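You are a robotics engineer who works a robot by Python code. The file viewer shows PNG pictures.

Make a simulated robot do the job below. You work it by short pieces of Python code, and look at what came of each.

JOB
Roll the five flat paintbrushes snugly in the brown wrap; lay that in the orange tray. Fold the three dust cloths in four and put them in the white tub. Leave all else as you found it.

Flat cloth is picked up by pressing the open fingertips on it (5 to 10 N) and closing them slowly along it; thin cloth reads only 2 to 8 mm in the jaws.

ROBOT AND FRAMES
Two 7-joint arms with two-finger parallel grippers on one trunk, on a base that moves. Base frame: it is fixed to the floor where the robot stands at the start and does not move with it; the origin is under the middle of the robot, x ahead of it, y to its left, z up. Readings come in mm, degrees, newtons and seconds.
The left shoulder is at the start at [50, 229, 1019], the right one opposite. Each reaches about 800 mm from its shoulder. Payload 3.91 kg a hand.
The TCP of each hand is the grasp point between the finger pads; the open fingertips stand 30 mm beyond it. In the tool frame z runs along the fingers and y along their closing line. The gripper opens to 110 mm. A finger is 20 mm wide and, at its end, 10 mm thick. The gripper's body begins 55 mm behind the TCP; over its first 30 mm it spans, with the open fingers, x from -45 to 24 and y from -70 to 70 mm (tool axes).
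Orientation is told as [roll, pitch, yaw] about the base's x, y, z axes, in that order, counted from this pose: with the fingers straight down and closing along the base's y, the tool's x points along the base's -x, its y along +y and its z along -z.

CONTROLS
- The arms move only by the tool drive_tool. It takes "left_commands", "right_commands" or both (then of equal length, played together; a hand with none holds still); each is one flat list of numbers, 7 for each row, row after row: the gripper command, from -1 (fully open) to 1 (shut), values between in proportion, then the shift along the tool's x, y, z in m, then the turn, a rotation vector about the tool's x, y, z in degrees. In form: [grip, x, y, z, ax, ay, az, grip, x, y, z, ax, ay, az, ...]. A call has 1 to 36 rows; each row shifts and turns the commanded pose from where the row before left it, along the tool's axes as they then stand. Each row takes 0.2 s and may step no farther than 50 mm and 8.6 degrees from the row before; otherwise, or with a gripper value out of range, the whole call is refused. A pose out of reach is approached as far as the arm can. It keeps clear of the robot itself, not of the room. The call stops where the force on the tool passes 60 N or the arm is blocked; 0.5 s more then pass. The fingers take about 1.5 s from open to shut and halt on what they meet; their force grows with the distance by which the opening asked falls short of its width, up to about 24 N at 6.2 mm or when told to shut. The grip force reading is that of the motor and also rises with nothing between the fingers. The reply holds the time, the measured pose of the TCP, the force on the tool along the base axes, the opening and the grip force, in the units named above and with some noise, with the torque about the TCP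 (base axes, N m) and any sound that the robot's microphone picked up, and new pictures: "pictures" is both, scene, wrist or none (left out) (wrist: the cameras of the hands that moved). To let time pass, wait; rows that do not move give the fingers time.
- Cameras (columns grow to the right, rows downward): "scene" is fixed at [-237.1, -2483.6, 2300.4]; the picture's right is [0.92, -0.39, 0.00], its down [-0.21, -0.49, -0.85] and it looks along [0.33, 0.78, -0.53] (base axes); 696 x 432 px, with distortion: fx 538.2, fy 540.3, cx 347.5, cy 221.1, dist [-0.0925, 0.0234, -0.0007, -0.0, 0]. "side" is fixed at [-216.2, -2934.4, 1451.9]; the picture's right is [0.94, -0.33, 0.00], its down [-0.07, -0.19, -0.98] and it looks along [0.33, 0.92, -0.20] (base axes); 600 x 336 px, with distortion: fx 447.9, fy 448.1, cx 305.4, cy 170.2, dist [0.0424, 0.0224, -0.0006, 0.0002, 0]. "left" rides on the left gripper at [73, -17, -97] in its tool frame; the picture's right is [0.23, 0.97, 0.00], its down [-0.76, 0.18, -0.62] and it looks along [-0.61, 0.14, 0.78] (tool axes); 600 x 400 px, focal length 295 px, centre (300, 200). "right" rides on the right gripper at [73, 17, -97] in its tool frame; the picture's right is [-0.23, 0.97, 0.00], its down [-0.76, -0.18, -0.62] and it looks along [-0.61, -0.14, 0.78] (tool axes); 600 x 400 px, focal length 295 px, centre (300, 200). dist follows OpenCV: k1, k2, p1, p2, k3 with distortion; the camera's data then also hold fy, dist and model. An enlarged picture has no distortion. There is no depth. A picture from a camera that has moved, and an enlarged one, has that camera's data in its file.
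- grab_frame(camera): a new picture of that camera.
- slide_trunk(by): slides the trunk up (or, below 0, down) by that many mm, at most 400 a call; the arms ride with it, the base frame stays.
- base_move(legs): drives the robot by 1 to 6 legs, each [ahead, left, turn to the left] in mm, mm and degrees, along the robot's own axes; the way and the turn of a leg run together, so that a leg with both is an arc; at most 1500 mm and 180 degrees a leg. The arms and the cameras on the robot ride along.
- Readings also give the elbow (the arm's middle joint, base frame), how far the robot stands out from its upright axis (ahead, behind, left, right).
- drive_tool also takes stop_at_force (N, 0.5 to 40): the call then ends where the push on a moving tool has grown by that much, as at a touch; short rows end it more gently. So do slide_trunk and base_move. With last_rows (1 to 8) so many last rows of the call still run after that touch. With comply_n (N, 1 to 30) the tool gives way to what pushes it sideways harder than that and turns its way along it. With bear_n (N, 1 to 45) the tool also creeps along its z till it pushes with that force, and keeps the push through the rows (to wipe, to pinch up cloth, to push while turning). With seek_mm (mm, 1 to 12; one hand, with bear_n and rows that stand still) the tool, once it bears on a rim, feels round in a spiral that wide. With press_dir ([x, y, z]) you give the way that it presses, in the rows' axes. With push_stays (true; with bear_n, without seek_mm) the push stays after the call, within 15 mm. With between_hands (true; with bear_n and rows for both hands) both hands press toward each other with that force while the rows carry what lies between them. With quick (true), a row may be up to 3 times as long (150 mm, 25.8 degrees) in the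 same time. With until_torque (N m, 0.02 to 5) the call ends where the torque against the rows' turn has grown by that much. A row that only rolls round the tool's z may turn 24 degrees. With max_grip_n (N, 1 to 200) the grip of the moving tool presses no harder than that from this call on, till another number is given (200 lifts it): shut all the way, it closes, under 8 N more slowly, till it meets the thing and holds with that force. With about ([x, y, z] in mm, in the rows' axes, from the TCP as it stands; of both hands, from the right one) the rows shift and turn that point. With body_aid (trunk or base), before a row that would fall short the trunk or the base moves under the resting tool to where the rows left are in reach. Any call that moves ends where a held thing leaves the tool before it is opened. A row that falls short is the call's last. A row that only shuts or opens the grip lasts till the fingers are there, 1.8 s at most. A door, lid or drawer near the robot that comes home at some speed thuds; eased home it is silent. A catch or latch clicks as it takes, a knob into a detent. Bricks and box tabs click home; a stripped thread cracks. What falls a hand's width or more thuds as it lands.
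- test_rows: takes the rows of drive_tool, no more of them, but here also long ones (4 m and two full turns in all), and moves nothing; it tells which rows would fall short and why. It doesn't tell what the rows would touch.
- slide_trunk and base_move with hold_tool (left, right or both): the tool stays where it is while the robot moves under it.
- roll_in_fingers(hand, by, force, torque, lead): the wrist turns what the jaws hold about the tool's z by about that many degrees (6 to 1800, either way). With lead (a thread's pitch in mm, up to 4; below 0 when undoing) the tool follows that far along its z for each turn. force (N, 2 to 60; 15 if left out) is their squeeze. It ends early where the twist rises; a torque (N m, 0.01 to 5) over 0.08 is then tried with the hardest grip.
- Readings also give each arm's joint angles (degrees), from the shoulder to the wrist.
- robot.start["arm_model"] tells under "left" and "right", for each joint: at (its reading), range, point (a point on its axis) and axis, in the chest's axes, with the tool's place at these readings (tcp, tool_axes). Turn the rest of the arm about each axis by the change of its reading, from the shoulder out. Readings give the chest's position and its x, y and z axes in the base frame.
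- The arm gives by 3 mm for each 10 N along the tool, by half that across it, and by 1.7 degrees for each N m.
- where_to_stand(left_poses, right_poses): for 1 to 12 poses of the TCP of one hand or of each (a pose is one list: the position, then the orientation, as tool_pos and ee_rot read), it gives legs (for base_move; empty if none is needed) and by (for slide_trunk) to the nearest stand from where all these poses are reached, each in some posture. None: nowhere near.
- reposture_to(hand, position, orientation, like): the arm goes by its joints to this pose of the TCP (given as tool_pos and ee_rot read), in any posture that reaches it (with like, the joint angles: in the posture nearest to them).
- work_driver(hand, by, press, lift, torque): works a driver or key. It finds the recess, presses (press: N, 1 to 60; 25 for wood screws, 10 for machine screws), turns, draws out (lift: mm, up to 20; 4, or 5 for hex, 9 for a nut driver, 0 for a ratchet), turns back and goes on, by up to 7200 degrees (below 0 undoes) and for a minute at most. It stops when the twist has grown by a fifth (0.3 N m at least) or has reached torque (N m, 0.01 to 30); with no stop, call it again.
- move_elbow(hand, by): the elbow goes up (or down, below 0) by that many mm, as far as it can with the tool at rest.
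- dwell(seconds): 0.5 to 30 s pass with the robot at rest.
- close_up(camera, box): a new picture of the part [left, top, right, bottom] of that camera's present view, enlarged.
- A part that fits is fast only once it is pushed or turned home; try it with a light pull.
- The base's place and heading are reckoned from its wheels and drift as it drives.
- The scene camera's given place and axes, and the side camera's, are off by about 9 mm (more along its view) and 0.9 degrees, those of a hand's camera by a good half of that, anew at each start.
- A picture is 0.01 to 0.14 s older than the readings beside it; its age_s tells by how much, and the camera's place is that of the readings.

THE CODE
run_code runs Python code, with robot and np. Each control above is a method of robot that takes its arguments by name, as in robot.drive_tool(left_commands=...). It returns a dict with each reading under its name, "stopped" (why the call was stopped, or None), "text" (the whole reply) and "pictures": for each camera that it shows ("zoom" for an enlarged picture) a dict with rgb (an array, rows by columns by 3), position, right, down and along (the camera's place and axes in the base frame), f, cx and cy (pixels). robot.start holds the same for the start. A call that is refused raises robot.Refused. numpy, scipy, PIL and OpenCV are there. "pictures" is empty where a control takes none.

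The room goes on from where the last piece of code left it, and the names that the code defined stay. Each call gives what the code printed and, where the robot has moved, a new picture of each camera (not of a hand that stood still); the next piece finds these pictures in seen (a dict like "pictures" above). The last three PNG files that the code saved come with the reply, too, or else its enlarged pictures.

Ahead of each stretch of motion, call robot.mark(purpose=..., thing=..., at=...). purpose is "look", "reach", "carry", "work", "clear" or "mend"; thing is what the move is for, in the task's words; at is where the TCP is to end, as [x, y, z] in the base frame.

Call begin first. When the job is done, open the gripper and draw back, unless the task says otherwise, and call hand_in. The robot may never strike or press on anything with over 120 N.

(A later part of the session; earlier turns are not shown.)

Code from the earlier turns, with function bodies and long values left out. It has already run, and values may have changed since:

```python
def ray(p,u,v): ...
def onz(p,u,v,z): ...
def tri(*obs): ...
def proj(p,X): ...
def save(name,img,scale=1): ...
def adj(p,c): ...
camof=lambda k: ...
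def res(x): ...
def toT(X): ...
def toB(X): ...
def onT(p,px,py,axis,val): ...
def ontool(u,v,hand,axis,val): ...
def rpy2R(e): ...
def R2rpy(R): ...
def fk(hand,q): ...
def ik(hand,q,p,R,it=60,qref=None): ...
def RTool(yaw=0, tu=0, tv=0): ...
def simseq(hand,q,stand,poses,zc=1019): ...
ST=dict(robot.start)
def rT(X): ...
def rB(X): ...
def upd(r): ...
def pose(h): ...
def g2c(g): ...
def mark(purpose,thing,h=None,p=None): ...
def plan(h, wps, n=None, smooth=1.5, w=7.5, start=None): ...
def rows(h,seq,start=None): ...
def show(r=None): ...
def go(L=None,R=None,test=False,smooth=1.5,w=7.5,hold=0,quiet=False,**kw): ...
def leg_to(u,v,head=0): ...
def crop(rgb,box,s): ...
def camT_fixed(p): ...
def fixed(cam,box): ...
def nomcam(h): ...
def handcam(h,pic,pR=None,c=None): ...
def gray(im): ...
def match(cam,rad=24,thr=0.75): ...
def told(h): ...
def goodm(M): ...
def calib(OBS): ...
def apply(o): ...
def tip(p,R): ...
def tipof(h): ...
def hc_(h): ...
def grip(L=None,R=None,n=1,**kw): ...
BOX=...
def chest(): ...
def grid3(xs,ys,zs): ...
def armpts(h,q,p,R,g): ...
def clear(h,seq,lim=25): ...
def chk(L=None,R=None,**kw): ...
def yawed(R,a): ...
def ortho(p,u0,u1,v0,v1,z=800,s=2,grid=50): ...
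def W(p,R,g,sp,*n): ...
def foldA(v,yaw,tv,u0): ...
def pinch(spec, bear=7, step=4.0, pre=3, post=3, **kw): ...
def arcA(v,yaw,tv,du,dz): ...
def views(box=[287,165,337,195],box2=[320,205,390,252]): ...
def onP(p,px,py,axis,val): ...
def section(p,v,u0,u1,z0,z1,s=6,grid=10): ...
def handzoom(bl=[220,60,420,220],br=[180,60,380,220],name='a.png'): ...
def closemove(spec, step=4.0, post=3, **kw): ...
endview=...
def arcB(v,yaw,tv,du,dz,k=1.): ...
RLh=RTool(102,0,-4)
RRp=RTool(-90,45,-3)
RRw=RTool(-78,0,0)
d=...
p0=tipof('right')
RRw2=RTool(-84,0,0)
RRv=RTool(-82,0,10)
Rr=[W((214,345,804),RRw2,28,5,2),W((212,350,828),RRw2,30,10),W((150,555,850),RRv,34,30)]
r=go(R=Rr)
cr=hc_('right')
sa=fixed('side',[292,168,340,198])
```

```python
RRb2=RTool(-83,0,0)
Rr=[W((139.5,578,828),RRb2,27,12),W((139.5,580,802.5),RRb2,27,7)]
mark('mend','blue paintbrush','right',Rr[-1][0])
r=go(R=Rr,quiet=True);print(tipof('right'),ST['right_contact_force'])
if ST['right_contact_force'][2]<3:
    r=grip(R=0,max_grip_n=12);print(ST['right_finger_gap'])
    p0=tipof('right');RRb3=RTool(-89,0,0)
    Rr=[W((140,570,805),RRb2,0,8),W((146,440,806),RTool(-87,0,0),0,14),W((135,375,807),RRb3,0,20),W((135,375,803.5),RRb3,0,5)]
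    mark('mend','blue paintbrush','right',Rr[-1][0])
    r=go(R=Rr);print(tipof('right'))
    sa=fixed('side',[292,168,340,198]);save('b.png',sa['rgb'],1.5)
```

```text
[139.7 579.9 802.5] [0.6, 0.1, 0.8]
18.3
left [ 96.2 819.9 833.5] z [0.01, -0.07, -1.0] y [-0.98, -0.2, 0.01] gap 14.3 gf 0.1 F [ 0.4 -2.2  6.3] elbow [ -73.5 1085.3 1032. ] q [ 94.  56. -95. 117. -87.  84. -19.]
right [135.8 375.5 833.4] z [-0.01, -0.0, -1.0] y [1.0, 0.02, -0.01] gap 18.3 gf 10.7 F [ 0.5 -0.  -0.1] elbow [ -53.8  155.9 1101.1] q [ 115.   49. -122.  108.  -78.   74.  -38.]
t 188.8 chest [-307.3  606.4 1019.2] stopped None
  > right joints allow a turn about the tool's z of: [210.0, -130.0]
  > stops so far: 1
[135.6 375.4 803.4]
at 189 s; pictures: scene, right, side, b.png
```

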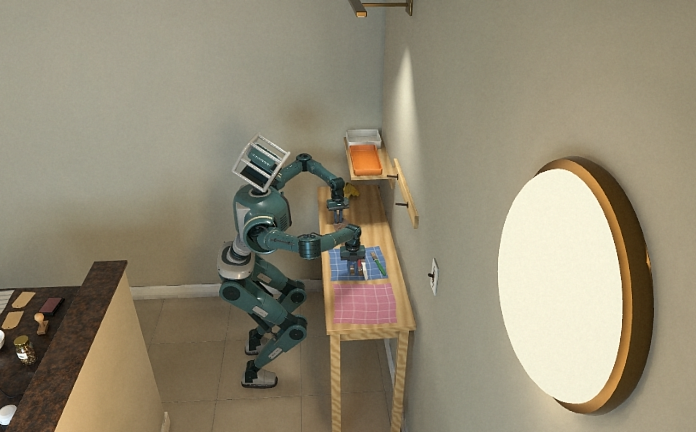

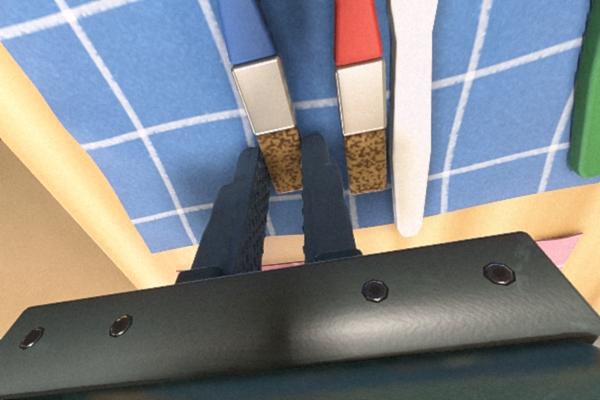

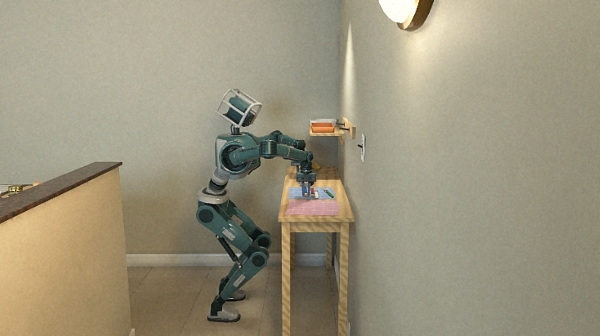

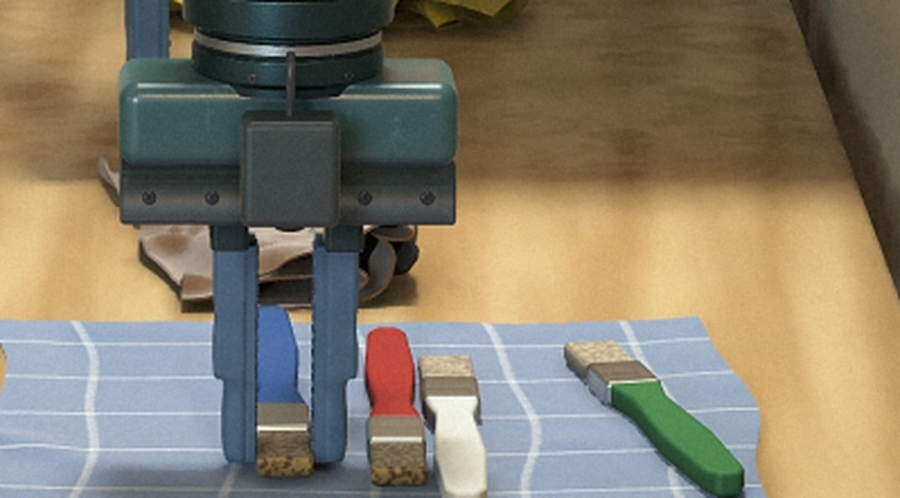

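```python
RRv=RTool(-80,0,30)
Rr=[W((135,375,803.5),RRb3,27,5,2),W((135,378,830),RRb3,30,10),W((182,590,838),RRv,26,30)]
if chk(R=Rr)>8:
    mark('mend','black paintbrush','right',Rr[-1][0])
    r=go(R=Rr);print(tipof('right'))
    cr=hc_('right');save('a.png',ortho(cr,80,260,540,720,z=812,s=4.5,grid=10))
    zr=handcam('right',robot.close_up(camera='right',box=[210,0,410,150])['pictures']['zoom']);save('b.png',zr['rgb'],1.6)
    sa=fixed('side',[296,172,322,190]);save('c.png',sa['rgb'],1.8)
```

```text
13 rows every row is in reach
right clear {} ikerr 0 q end [ 102.   32. -105.   93.  -62.   56.  -47.]
left [ 96.1 819.9 833.5] z [0.01, -0.07, -1.0] y [-0.98, -0.2, 0.01] gap 14.3 gf 0.2 F [ 0.5 -1.8  6. ] elbow [ -73.7 1085.4 1030.9] q [ 95.  56. -95. 117. -87.  84. -19.]
right [182.5 575.1 864.6] z [0.01, 0.5, -0.86] y [0.99, 0.15, 0.09] gap 27.9 gf 0.0 F [ 0.7 -0.5  0. ] elbow [  14.3  232.8 1071.1] q [ 102.   32. -105.   94.  -62.   56.  -47.]
t 192.2 chest [-307.1  606.4 1018.1] stopped None
  > right joints allow a turn about the tool's z of: [250.0, -130.0]
  > stops so far: 1
[182.6 590.1 838.7]
at 193 s; pictures: scene, right, side, a.png, b.png, c.png
```

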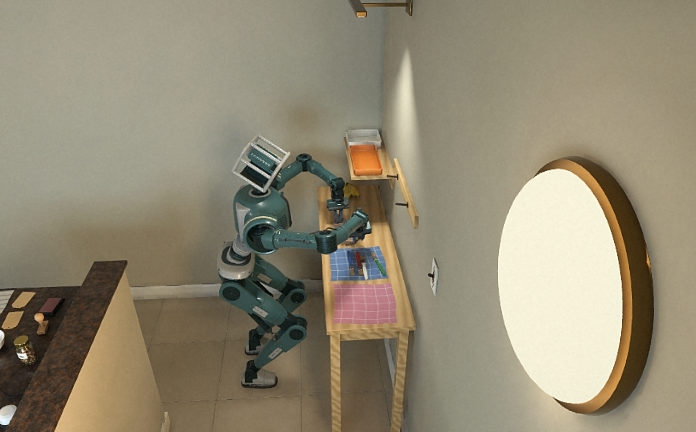

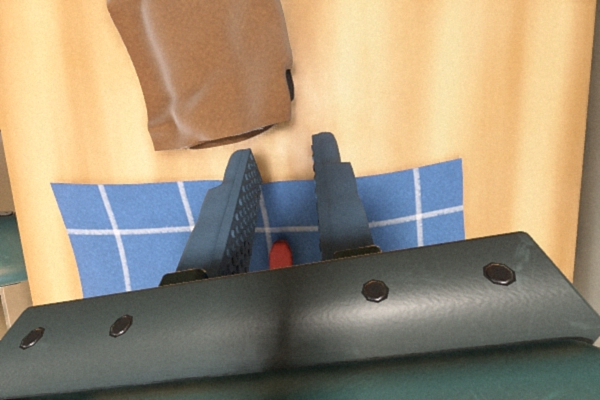

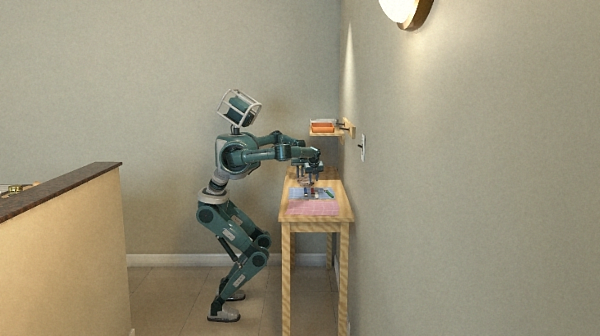

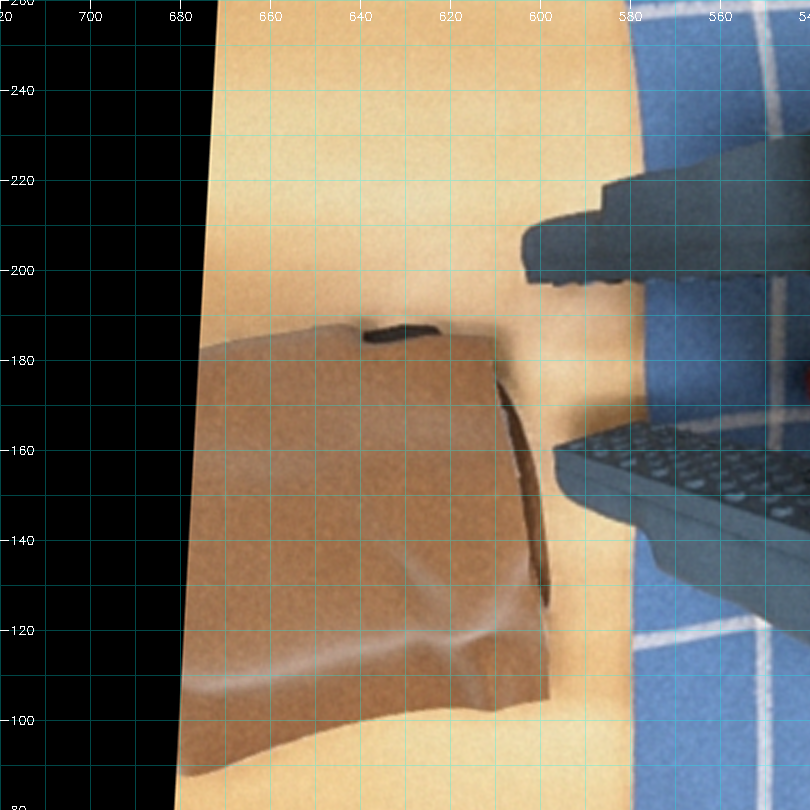

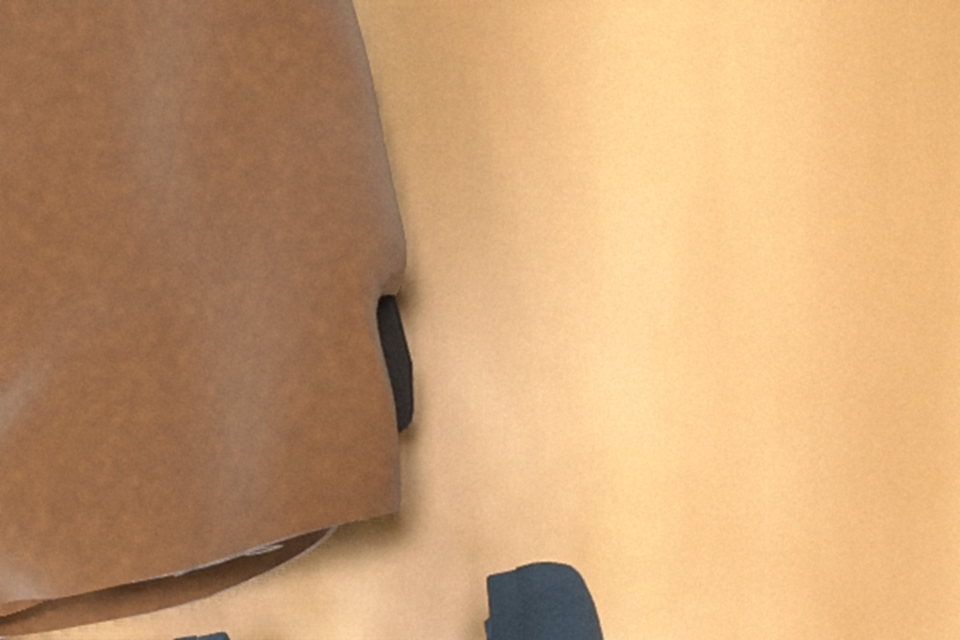

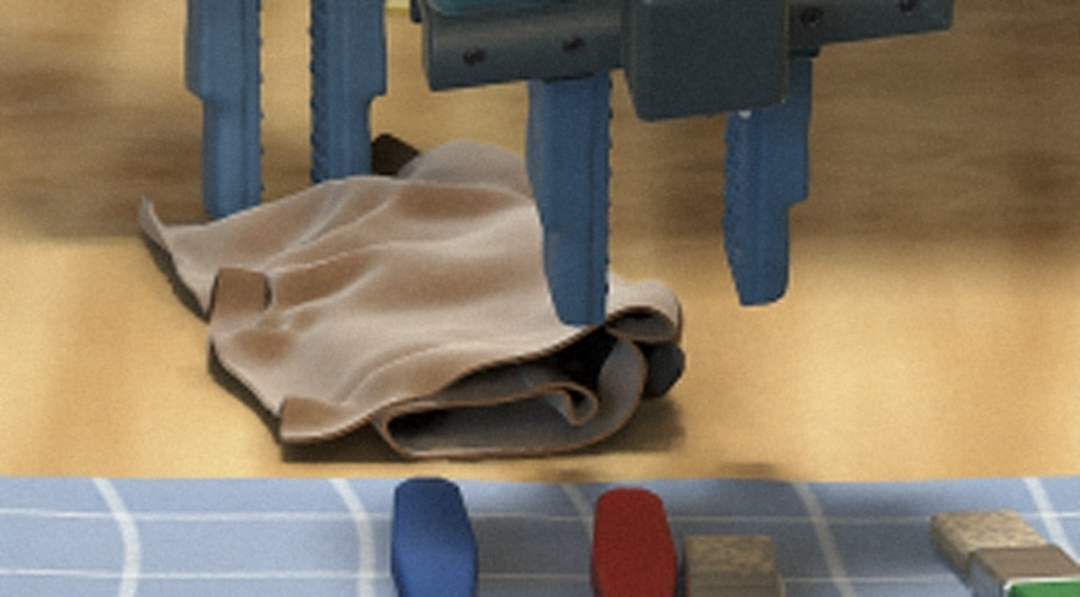

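```python
cl=hc_('left');save('a.png',ortho(cl,20,200,720,880,z=804,s=5,grid=10))
sb=fixed('scene',[322,205,362,245]);save('b.png',sb['rgb'],1.6)
```

```text
at 193 s; pictures: a.png, b.png
```

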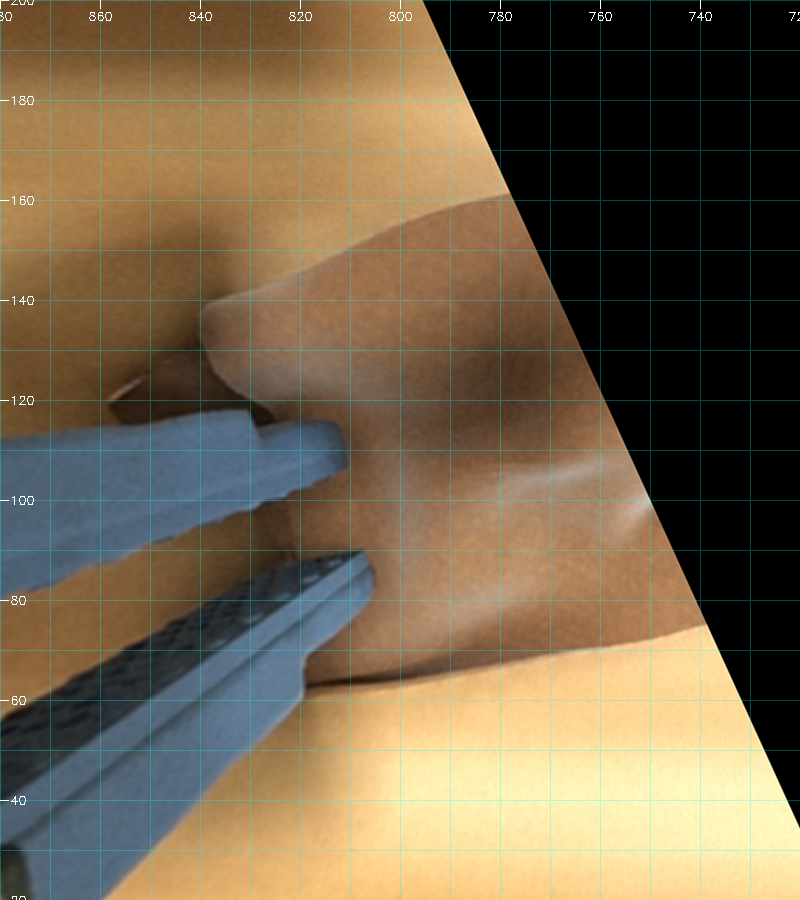

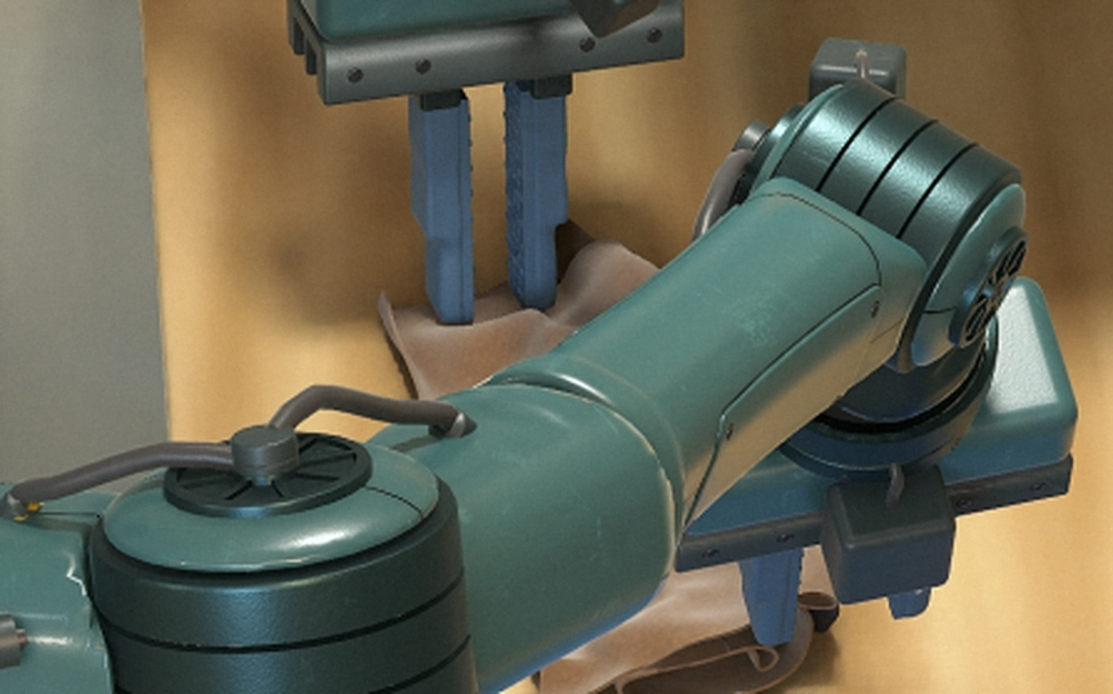

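```python
print(onz(cr,155,150,803),onz(cr,147,100,802),onz(cr,128,50,802),onz(cr,175,125,808),onz(cr,158,60,808))
RRn=RTool(5,-1,0)
Rr=[W((150,600,845),RTool(-45,0,15),26,15),W((101,624,832),RRn,26,15),W((100,624,812),RRn,26,8),W((100,624,802.3),RRn,26,5)]
L=[W((96,819,812),RLh,14,4),W((90,835,842),RTool(100,3,-8),24,6)]
if chk(L,Rr)>8:
    mark('mend','brown wrap','right',Rr[-1][0])
    r=go(L,Rr);print(tipof('right'))
    zr=robot.close_up(camera='right',box=[160,40,460,260])['pictures']['zoom'];save('b.png',zr['rgb'],1.5)
    sa=fixed('side',[292,170,320,192]);save('c.png',section(sa,612,40,200,780,870,s=6))
    cl=hc_('left');save('a.png',ortho(cl,20,200,720,880,z=804,s=4,grid=10))
```

```text
[100.4 599.1 803. ] [ 98.7 629.1 802. ] [ 90.9 658.1 802. ] [116.6 612.8 808. ] [110.8 649.6 808. ]
18 rows every row is in reach
left clear {} ikerr 0 q end [ 98.  63. -91. 120. -82.  85. -24.]
right clear {} ikerr 0 q end [ 105.   12. -106.   97.  -76.   76. -103.]
between hands (61, 'cam', 'body', 12)
left [ 88.6 839.8 868.8] z [0.05, -0.14, -0.99] y [-0.98, -0.18, -0.02] gap 23.2 gf 0.1 F [-0.1 -0.7 -0.2] elbow [-104.8 1105.6 1037.1] q [ 97.  63. -91. 119. -82.  85. -24.]
right [100.3 624.1 832.4] z [-0.02, -0.0, -1.0] y [-0.09, 1.0, -0.0] gap 24.8 gf 0.0 F [ 0.2 -0.3  0.6] elbow [  43.4  337.7 1093. ] q [ 105.   12. -106.   97.  -76.   76. -103.]
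t 196.9 chest [-306.8  606.6 1018. ] stopped None
  > left joints allow a turn about the tool's z of: [140.0, -190.0]
  > right joints allow a turn about the tool's z of: [310.0, -70.0]
  > stops so far: 1
[ 99.8 624.  802.4]
at 197 s; pictures: scene, right, left, side, b.png, c.png, a.png
```

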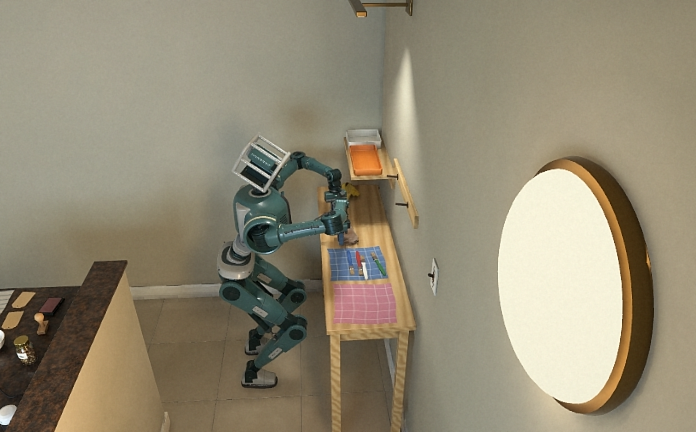

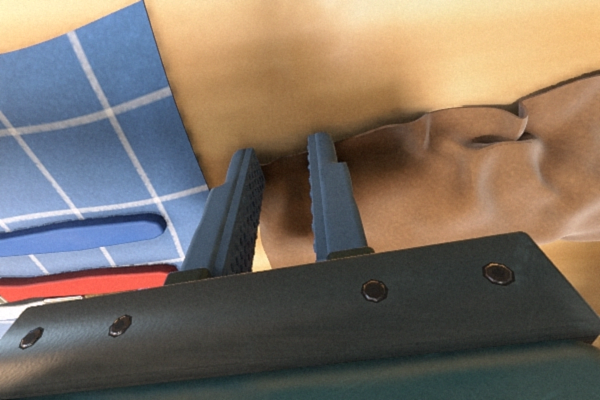

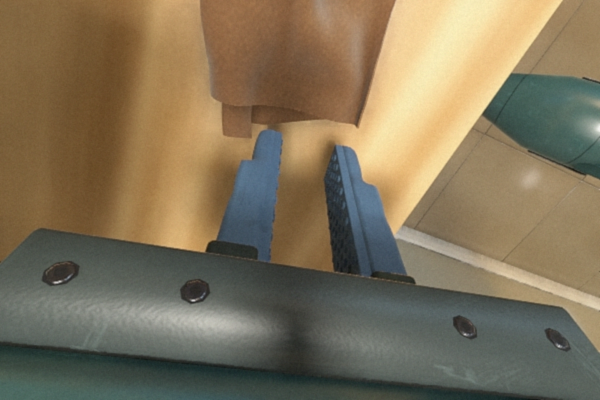

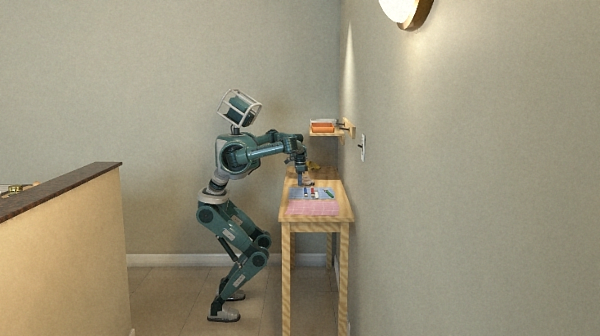

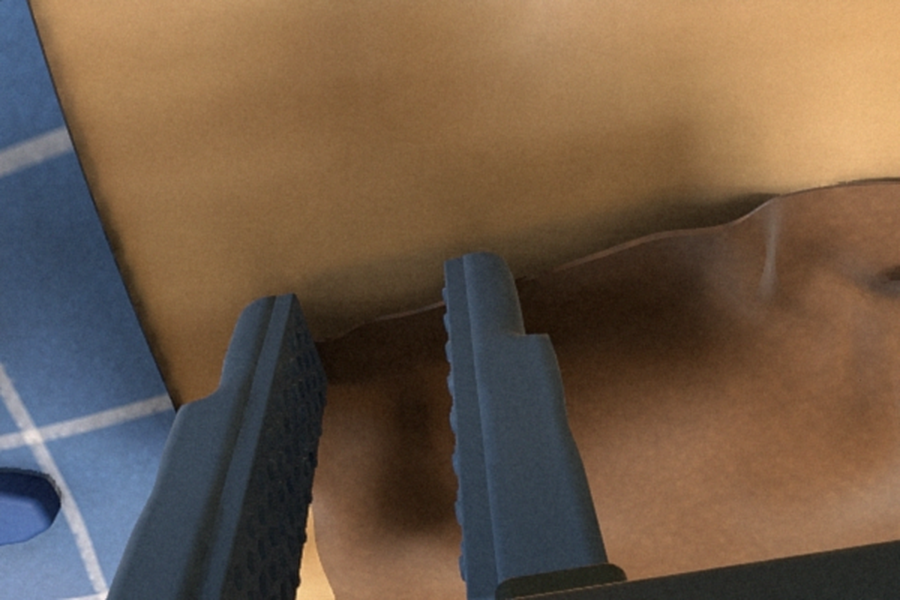

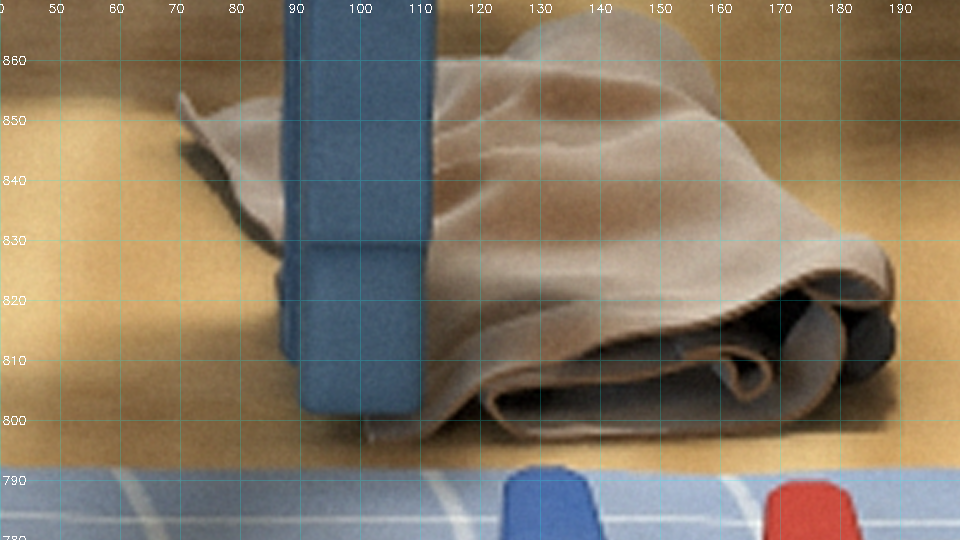

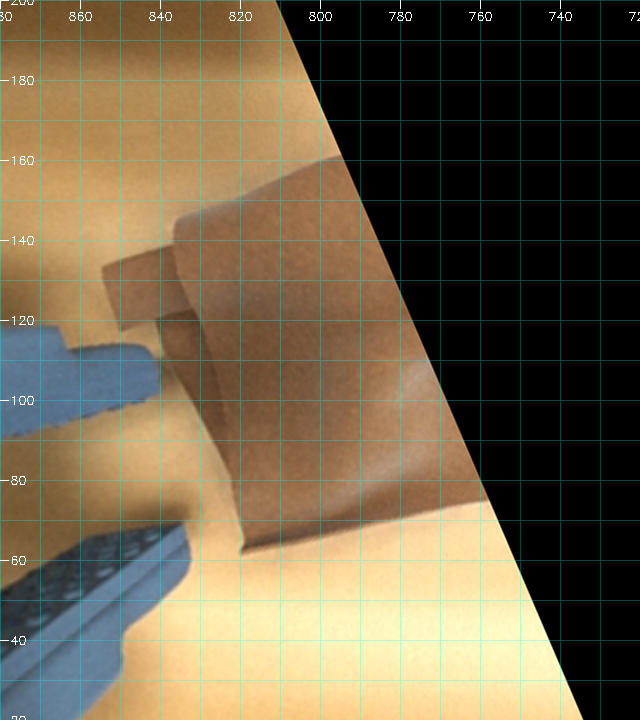

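```python
mark('mend','brown wrap','right')
r=pinch({'right':None},bear=6,max_grip_n=15)
if 1.5<ST['right_finger_gap']<8:
    Rr=[W((100,622,820),RRn,0,8),W((112,614,850),RTool(5,-8,0),0,10)]
    mark('mend','brown wrap','right',Rr[-1][0])
    r=go(R=Rr);print(tipof('right'))
    sa=fixed('side',[288,165,324,192]);save('c.png',sa['rgb'],1.8)
    cl=hc_('left');save('a.png',ortho(cl,20,200,720,880,z=806,s=4,grid=10))
```

```text
left [ 88.4 839.9 869. ] z [0.05, -0.13, -0.99] y [-0.98, -0.18, -0.02] gap 23.2 gf 0.1 F [ 0.1 -0.6 -0.1] elbow [-104.8 1105.6 1037.1] q [ 97.  63. -91. 119. -82.  85. -24.]
right [100.6 624.1 829.7] z [-0.01, -0.0, -1.0] y [-0.09, 1.0, 0.0] gap 5.9 gf 13.6 F [ 0.8 -1.1  6.5] elbow [  44.4  337.9 1091.1] q [ 105.   12. -106.   97.  -76.   76. -103.]
t 200.7 chest [-307.   606.5 1018.1] stopped None
  > right joints allow a turn about the tool's z of: [310.0, -70.0]
  > stops so far: 1
right tip [100.3 624.1 799.7]
left [ 88.6 840.  868.8] z [0.04, -0.14, -0.99] y [-0.98, -0.18, -0.02] gap 23.2 gf 0.1 F [ 0.1 -0.6 -0.1] elbow [-104.8 1105.6 1037.1] q [ 97.  63. -91. 119. -82.  85. -24.]
right [116.  614.  876.9] z [-0.15, 0.0, -0.99] y [-0.09, 1.0, 0.01] gap 2.2 gf 13.2 F [ 0.4 -0.1  0.5] elbow [  41.9  331.8 1098.1] q [ 106.   13. -101.   89.  -66.   85. -112.]
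t 202.6 chest [-306.8  606.7 1018. ] stopped None
  > right joints allow a turn about the tool's z of: [310.0, -60.0]
  > stops so far: 1
[111.6 614.  847.2]
at 203 s; pictures: scene, right, side, c.png, a.png
```

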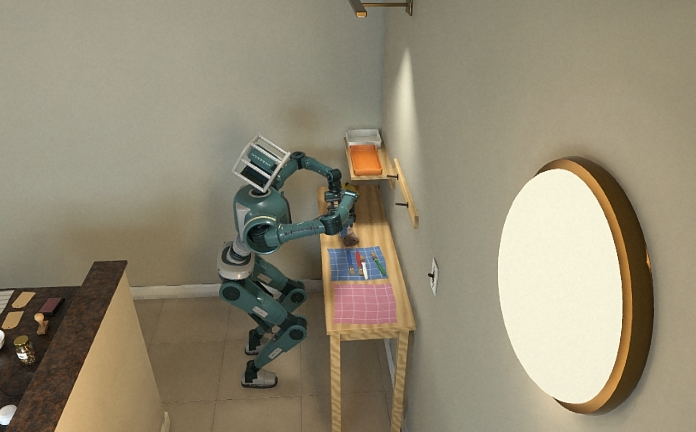

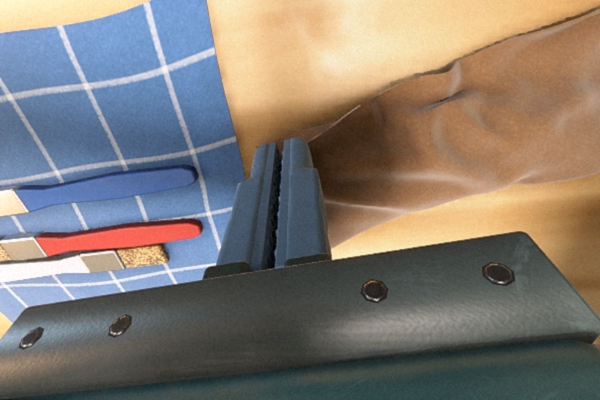

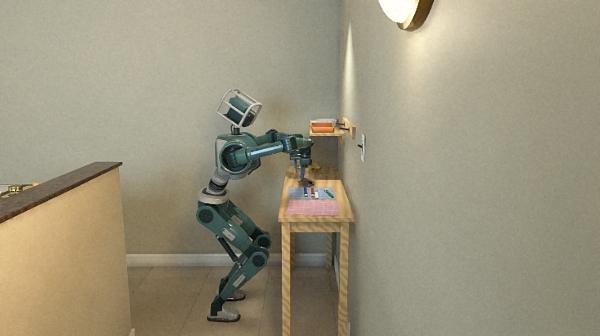

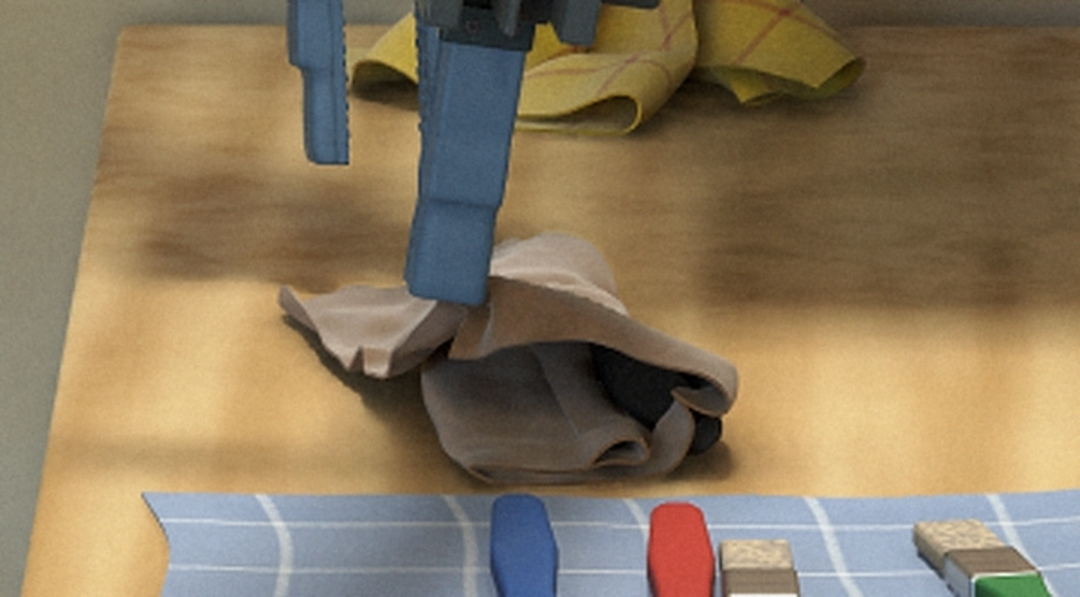

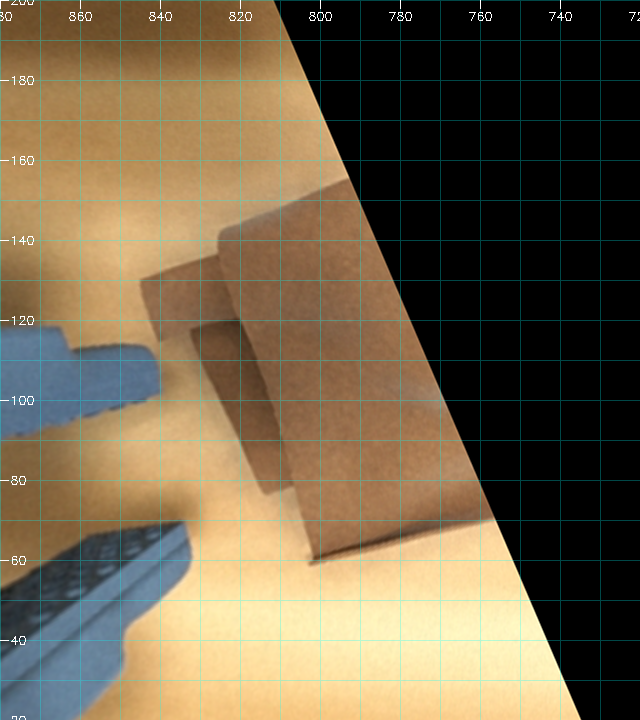

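```python
import inspect
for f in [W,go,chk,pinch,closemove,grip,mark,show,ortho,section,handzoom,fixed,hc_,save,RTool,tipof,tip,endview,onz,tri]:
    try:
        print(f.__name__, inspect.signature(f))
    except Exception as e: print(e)
show()
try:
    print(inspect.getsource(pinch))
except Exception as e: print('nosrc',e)
cl=hc_('left'); cr=hc_('right')
print(type(cl), cl.keys() if hasattr(cl,'keys') else '')
save('l.png',cl['rgb'],2); save('r.png',cr['rgb'],2)
z=fixed('side',[288,165,330,195]); save('s.png',z['rgb'],1)
```

```text
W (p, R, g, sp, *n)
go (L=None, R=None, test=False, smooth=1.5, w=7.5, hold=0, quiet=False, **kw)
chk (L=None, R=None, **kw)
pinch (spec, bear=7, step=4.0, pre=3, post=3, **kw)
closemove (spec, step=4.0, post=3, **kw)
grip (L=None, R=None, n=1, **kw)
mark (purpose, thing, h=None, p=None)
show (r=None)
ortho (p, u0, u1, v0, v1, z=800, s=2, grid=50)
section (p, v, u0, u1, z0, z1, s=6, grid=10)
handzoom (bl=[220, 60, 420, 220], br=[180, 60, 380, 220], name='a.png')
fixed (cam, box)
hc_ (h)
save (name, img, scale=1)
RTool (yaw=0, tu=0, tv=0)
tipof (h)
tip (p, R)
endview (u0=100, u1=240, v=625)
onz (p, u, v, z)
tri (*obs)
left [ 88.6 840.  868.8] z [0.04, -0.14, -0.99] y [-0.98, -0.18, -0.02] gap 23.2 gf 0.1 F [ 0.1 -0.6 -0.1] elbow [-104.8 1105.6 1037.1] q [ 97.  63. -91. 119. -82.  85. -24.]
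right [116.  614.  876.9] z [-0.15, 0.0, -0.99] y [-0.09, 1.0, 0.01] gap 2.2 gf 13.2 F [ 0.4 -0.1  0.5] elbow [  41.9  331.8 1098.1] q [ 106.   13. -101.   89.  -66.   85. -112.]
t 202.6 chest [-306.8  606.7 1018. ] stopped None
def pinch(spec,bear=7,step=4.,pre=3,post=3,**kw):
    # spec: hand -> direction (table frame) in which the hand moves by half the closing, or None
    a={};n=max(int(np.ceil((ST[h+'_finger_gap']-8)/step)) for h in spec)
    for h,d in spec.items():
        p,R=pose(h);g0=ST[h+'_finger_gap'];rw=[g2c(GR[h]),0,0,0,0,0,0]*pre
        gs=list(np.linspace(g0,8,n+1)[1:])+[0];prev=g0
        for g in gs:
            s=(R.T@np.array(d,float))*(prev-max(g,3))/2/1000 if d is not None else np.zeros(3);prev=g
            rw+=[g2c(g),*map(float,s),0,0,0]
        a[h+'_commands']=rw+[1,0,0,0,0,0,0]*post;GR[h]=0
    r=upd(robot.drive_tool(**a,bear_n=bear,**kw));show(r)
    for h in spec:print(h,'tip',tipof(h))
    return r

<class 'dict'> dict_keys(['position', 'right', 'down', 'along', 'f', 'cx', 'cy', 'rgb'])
at 203 s; pictures: l.png, r.png, s.png
```

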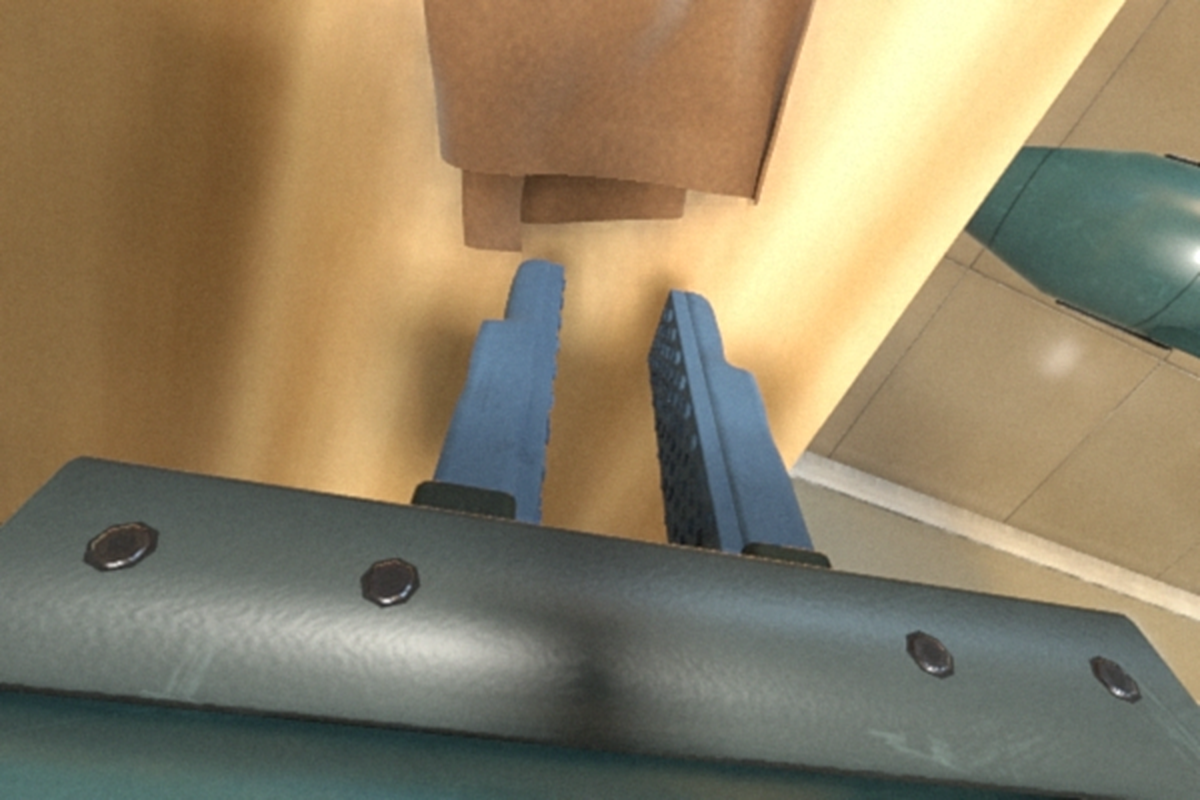

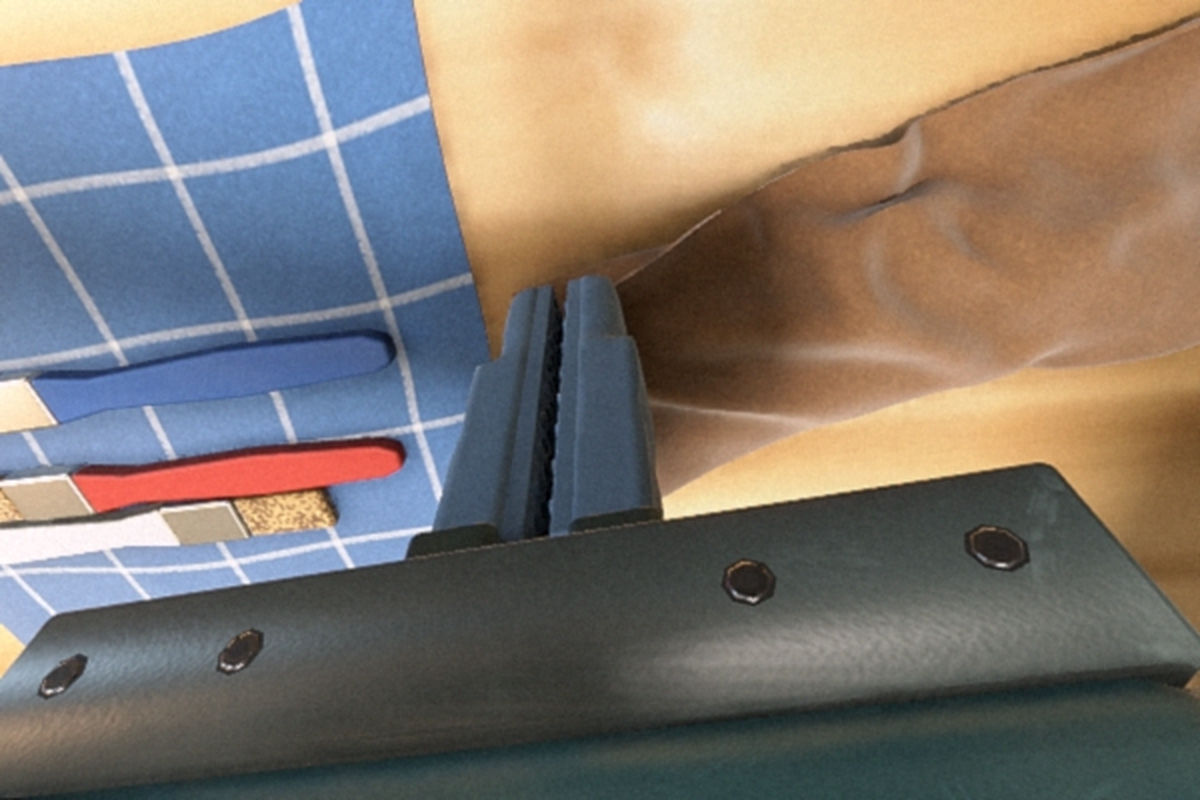

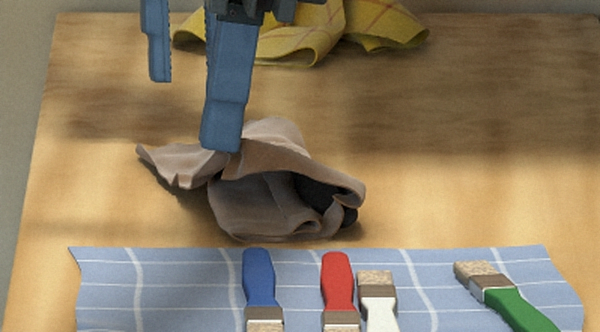

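```python
print(BOX)
save('a.png',ortho(cl,20,200,680,880,z=805,s=5,grid=20))
```

```text
{'shelf': ((159, 734, 1093), (380, 1243, 1110)), 'brk': ((361, 740, 1032), (380, 1240, 1094)), 'wall': ((379, -500, 0), (500, 1500, 2500)), 'side': ((-1500, 1250, 0), (500, 1400, 2500)), 'table': ((0, 0, 775), (365, 1243, 799)), 'rail': ((362, 185, 1150), (380, 725, 1222)), 'peg1': ((308, 580, 1180), (380, 594, 1194)), 'peg2': ((308, 317, 1180), (380, 331, 1194)), 'trayF': ((174, 750, 1110), (179, 1046, 1145)), 'trayB': ((309, 750, 1110), (314, 1046, 1145)), 'trayR': ((174, 749, 1110), (314, 754, 1145)), 'trayL': ((174, 1041, 1110), (314, 1046, 1145)), 'tubF': ((171, 1066, 1110), (176, 1235, 1157)), 'tubB': ((347, 1066, 1110), (352, 1235, 1157)), 'tubR': ((171, 1066, 1110), (352, 1071, 1157)), 'tubL': ((171, 1230, 1110), (352, 1235, 1157))}
at 203 s; pictures: a.png
```

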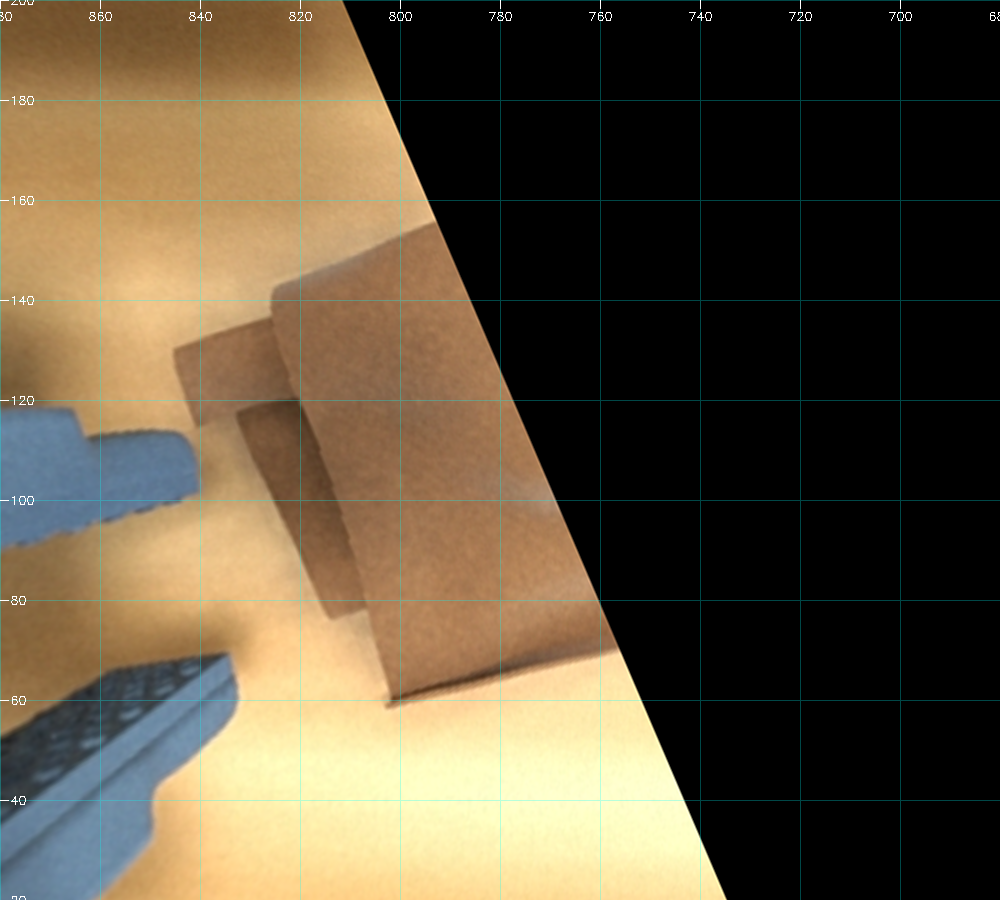

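```python
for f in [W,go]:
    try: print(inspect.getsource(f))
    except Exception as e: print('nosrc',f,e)
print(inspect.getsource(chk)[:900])
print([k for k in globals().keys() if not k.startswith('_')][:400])
z=fixed('scene',[320,205,390,275]); save('s.png',z['rgb'],1.5)
z2=fixed('side',[298,172,322,190]); save('s2.png',section(z2,802,30,200,785,870,s=6))
```

```text
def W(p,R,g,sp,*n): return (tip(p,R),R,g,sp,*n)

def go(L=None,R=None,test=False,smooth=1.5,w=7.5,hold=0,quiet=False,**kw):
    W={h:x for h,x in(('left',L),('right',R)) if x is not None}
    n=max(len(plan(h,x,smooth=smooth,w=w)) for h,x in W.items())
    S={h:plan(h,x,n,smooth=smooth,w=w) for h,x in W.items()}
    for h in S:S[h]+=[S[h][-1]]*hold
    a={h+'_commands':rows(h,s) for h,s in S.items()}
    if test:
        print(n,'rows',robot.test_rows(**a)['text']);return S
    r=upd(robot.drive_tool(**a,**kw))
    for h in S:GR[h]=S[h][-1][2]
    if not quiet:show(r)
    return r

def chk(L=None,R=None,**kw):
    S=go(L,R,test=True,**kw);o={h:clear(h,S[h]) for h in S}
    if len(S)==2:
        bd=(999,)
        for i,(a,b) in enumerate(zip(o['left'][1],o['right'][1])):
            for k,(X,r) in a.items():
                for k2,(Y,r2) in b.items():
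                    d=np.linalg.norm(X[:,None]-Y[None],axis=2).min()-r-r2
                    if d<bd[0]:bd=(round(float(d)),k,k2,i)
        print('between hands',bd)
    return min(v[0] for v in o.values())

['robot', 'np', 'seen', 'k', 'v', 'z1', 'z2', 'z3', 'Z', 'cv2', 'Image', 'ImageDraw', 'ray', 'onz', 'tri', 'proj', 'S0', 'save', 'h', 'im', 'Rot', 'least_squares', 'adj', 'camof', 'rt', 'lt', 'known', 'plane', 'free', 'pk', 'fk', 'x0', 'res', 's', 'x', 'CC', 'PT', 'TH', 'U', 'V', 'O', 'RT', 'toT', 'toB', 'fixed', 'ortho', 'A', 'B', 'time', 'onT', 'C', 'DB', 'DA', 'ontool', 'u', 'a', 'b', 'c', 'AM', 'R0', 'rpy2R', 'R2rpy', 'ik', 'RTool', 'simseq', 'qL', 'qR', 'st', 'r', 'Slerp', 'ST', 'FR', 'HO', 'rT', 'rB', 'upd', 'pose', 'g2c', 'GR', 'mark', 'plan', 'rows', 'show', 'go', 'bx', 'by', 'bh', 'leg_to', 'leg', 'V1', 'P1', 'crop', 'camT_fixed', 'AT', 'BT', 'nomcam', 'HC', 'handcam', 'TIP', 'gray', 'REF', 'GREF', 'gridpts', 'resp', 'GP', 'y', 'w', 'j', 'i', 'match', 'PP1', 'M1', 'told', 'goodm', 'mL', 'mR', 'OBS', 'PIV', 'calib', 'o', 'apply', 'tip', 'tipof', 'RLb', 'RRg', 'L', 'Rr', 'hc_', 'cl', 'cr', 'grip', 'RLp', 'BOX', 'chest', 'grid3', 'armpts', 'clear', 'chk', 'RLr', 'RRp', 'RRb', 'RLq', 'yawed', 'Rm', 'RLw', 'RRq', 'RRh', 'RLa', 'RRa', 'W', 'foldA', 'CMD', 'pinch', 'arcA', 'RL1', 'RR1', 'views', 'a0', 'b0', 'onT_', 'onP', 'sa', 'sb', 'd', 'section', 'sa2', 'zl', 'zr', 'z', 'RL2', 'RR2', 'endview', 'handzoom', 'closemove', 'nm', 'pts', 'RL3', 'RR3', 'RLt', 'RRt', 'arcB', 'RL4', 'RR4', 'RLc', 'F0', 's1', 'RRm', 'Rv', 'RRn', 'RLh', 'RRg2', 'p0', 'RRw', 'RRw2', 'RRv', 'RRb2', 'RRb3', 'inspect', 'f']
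at 203 s; pictures: s.png, s2.png
```

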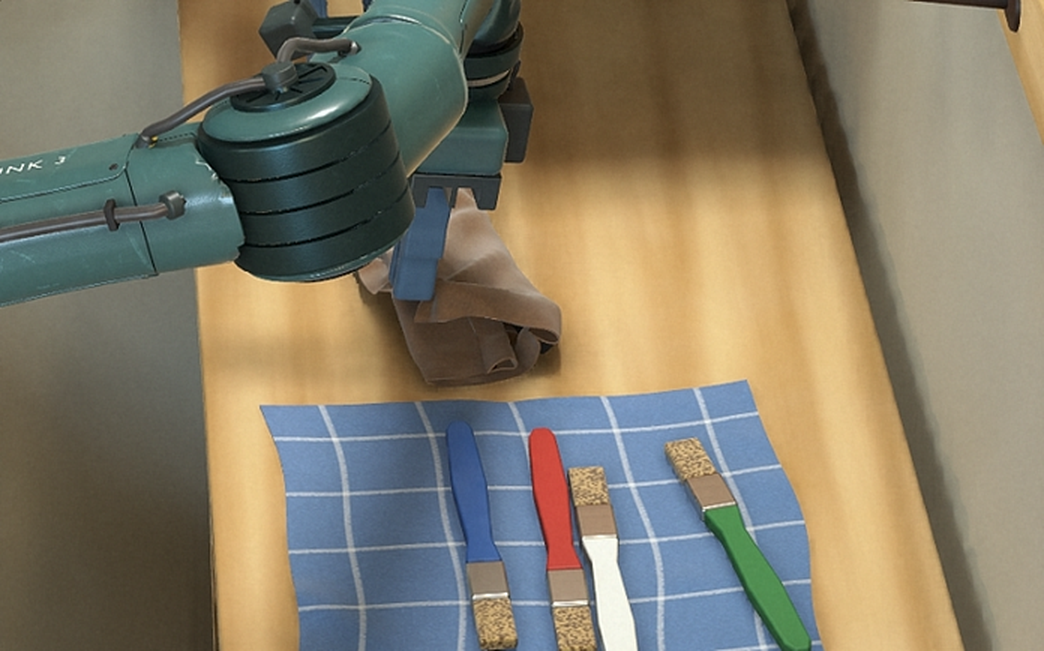

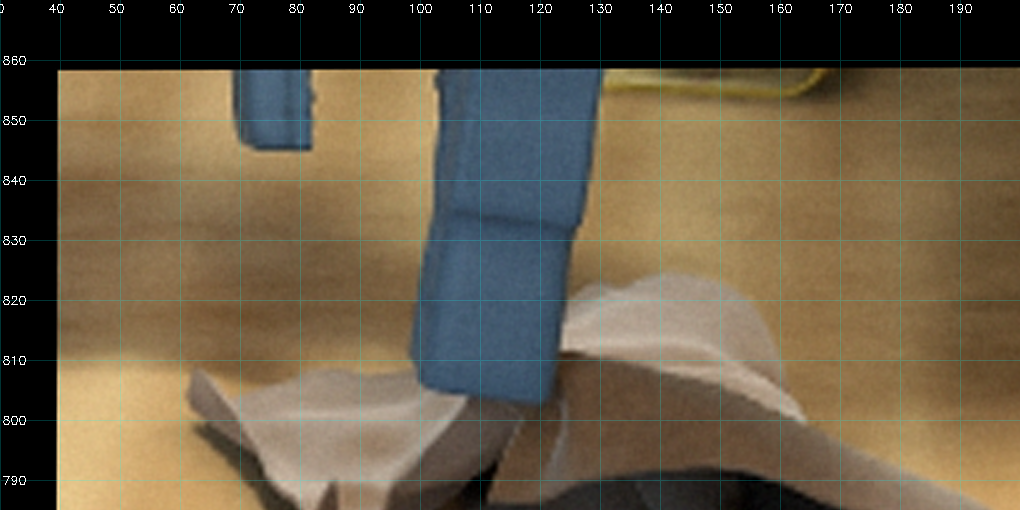

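```python
print(cl['position'])
def opx(u,v,z): return proj(cl,[[u,v,z]])[0]
c1=opx(58.5,802.7,805); c2=proj(z2,[[62.5,802,808.5]])[0]
print(tri((cl,*c1),(z2,*c2)))
p,R=pose('left'); t=tipof('left'); fn=t+R[:,1]*(11.6+5); print('near finger',fn,onP(z2,*proj(z2,[[75.7,802,845]])[0],1,fn[1]))
dI=np.array([np.cos(np.radians(13.5)),np.sin(np.radians(13.5)),0])
RLe=RTool(103.5,-1.5,-7)
E=np.array([61.8,791.,0])
P=E+dI*5.0
L=[W((P[0]+6,P[1]+10,826),RLe,16,14),W((P[0],P[1],815),RLe,16,7)]
print(chk(L,None))
```

```text
[114.9 787.8 974.6]
(array([ 61.3, 802.2, 809. ]), [1.4, 1.4])
near finger [ 73.6 833.  838.8] [ 75.3 833.  838.5]
7 rows every row is in reach
left clear {} ikerr 0 q end [ 95.  57. -93. 122. -83.  84. -12.]
25
at 203 s; pictures: scene, side
```

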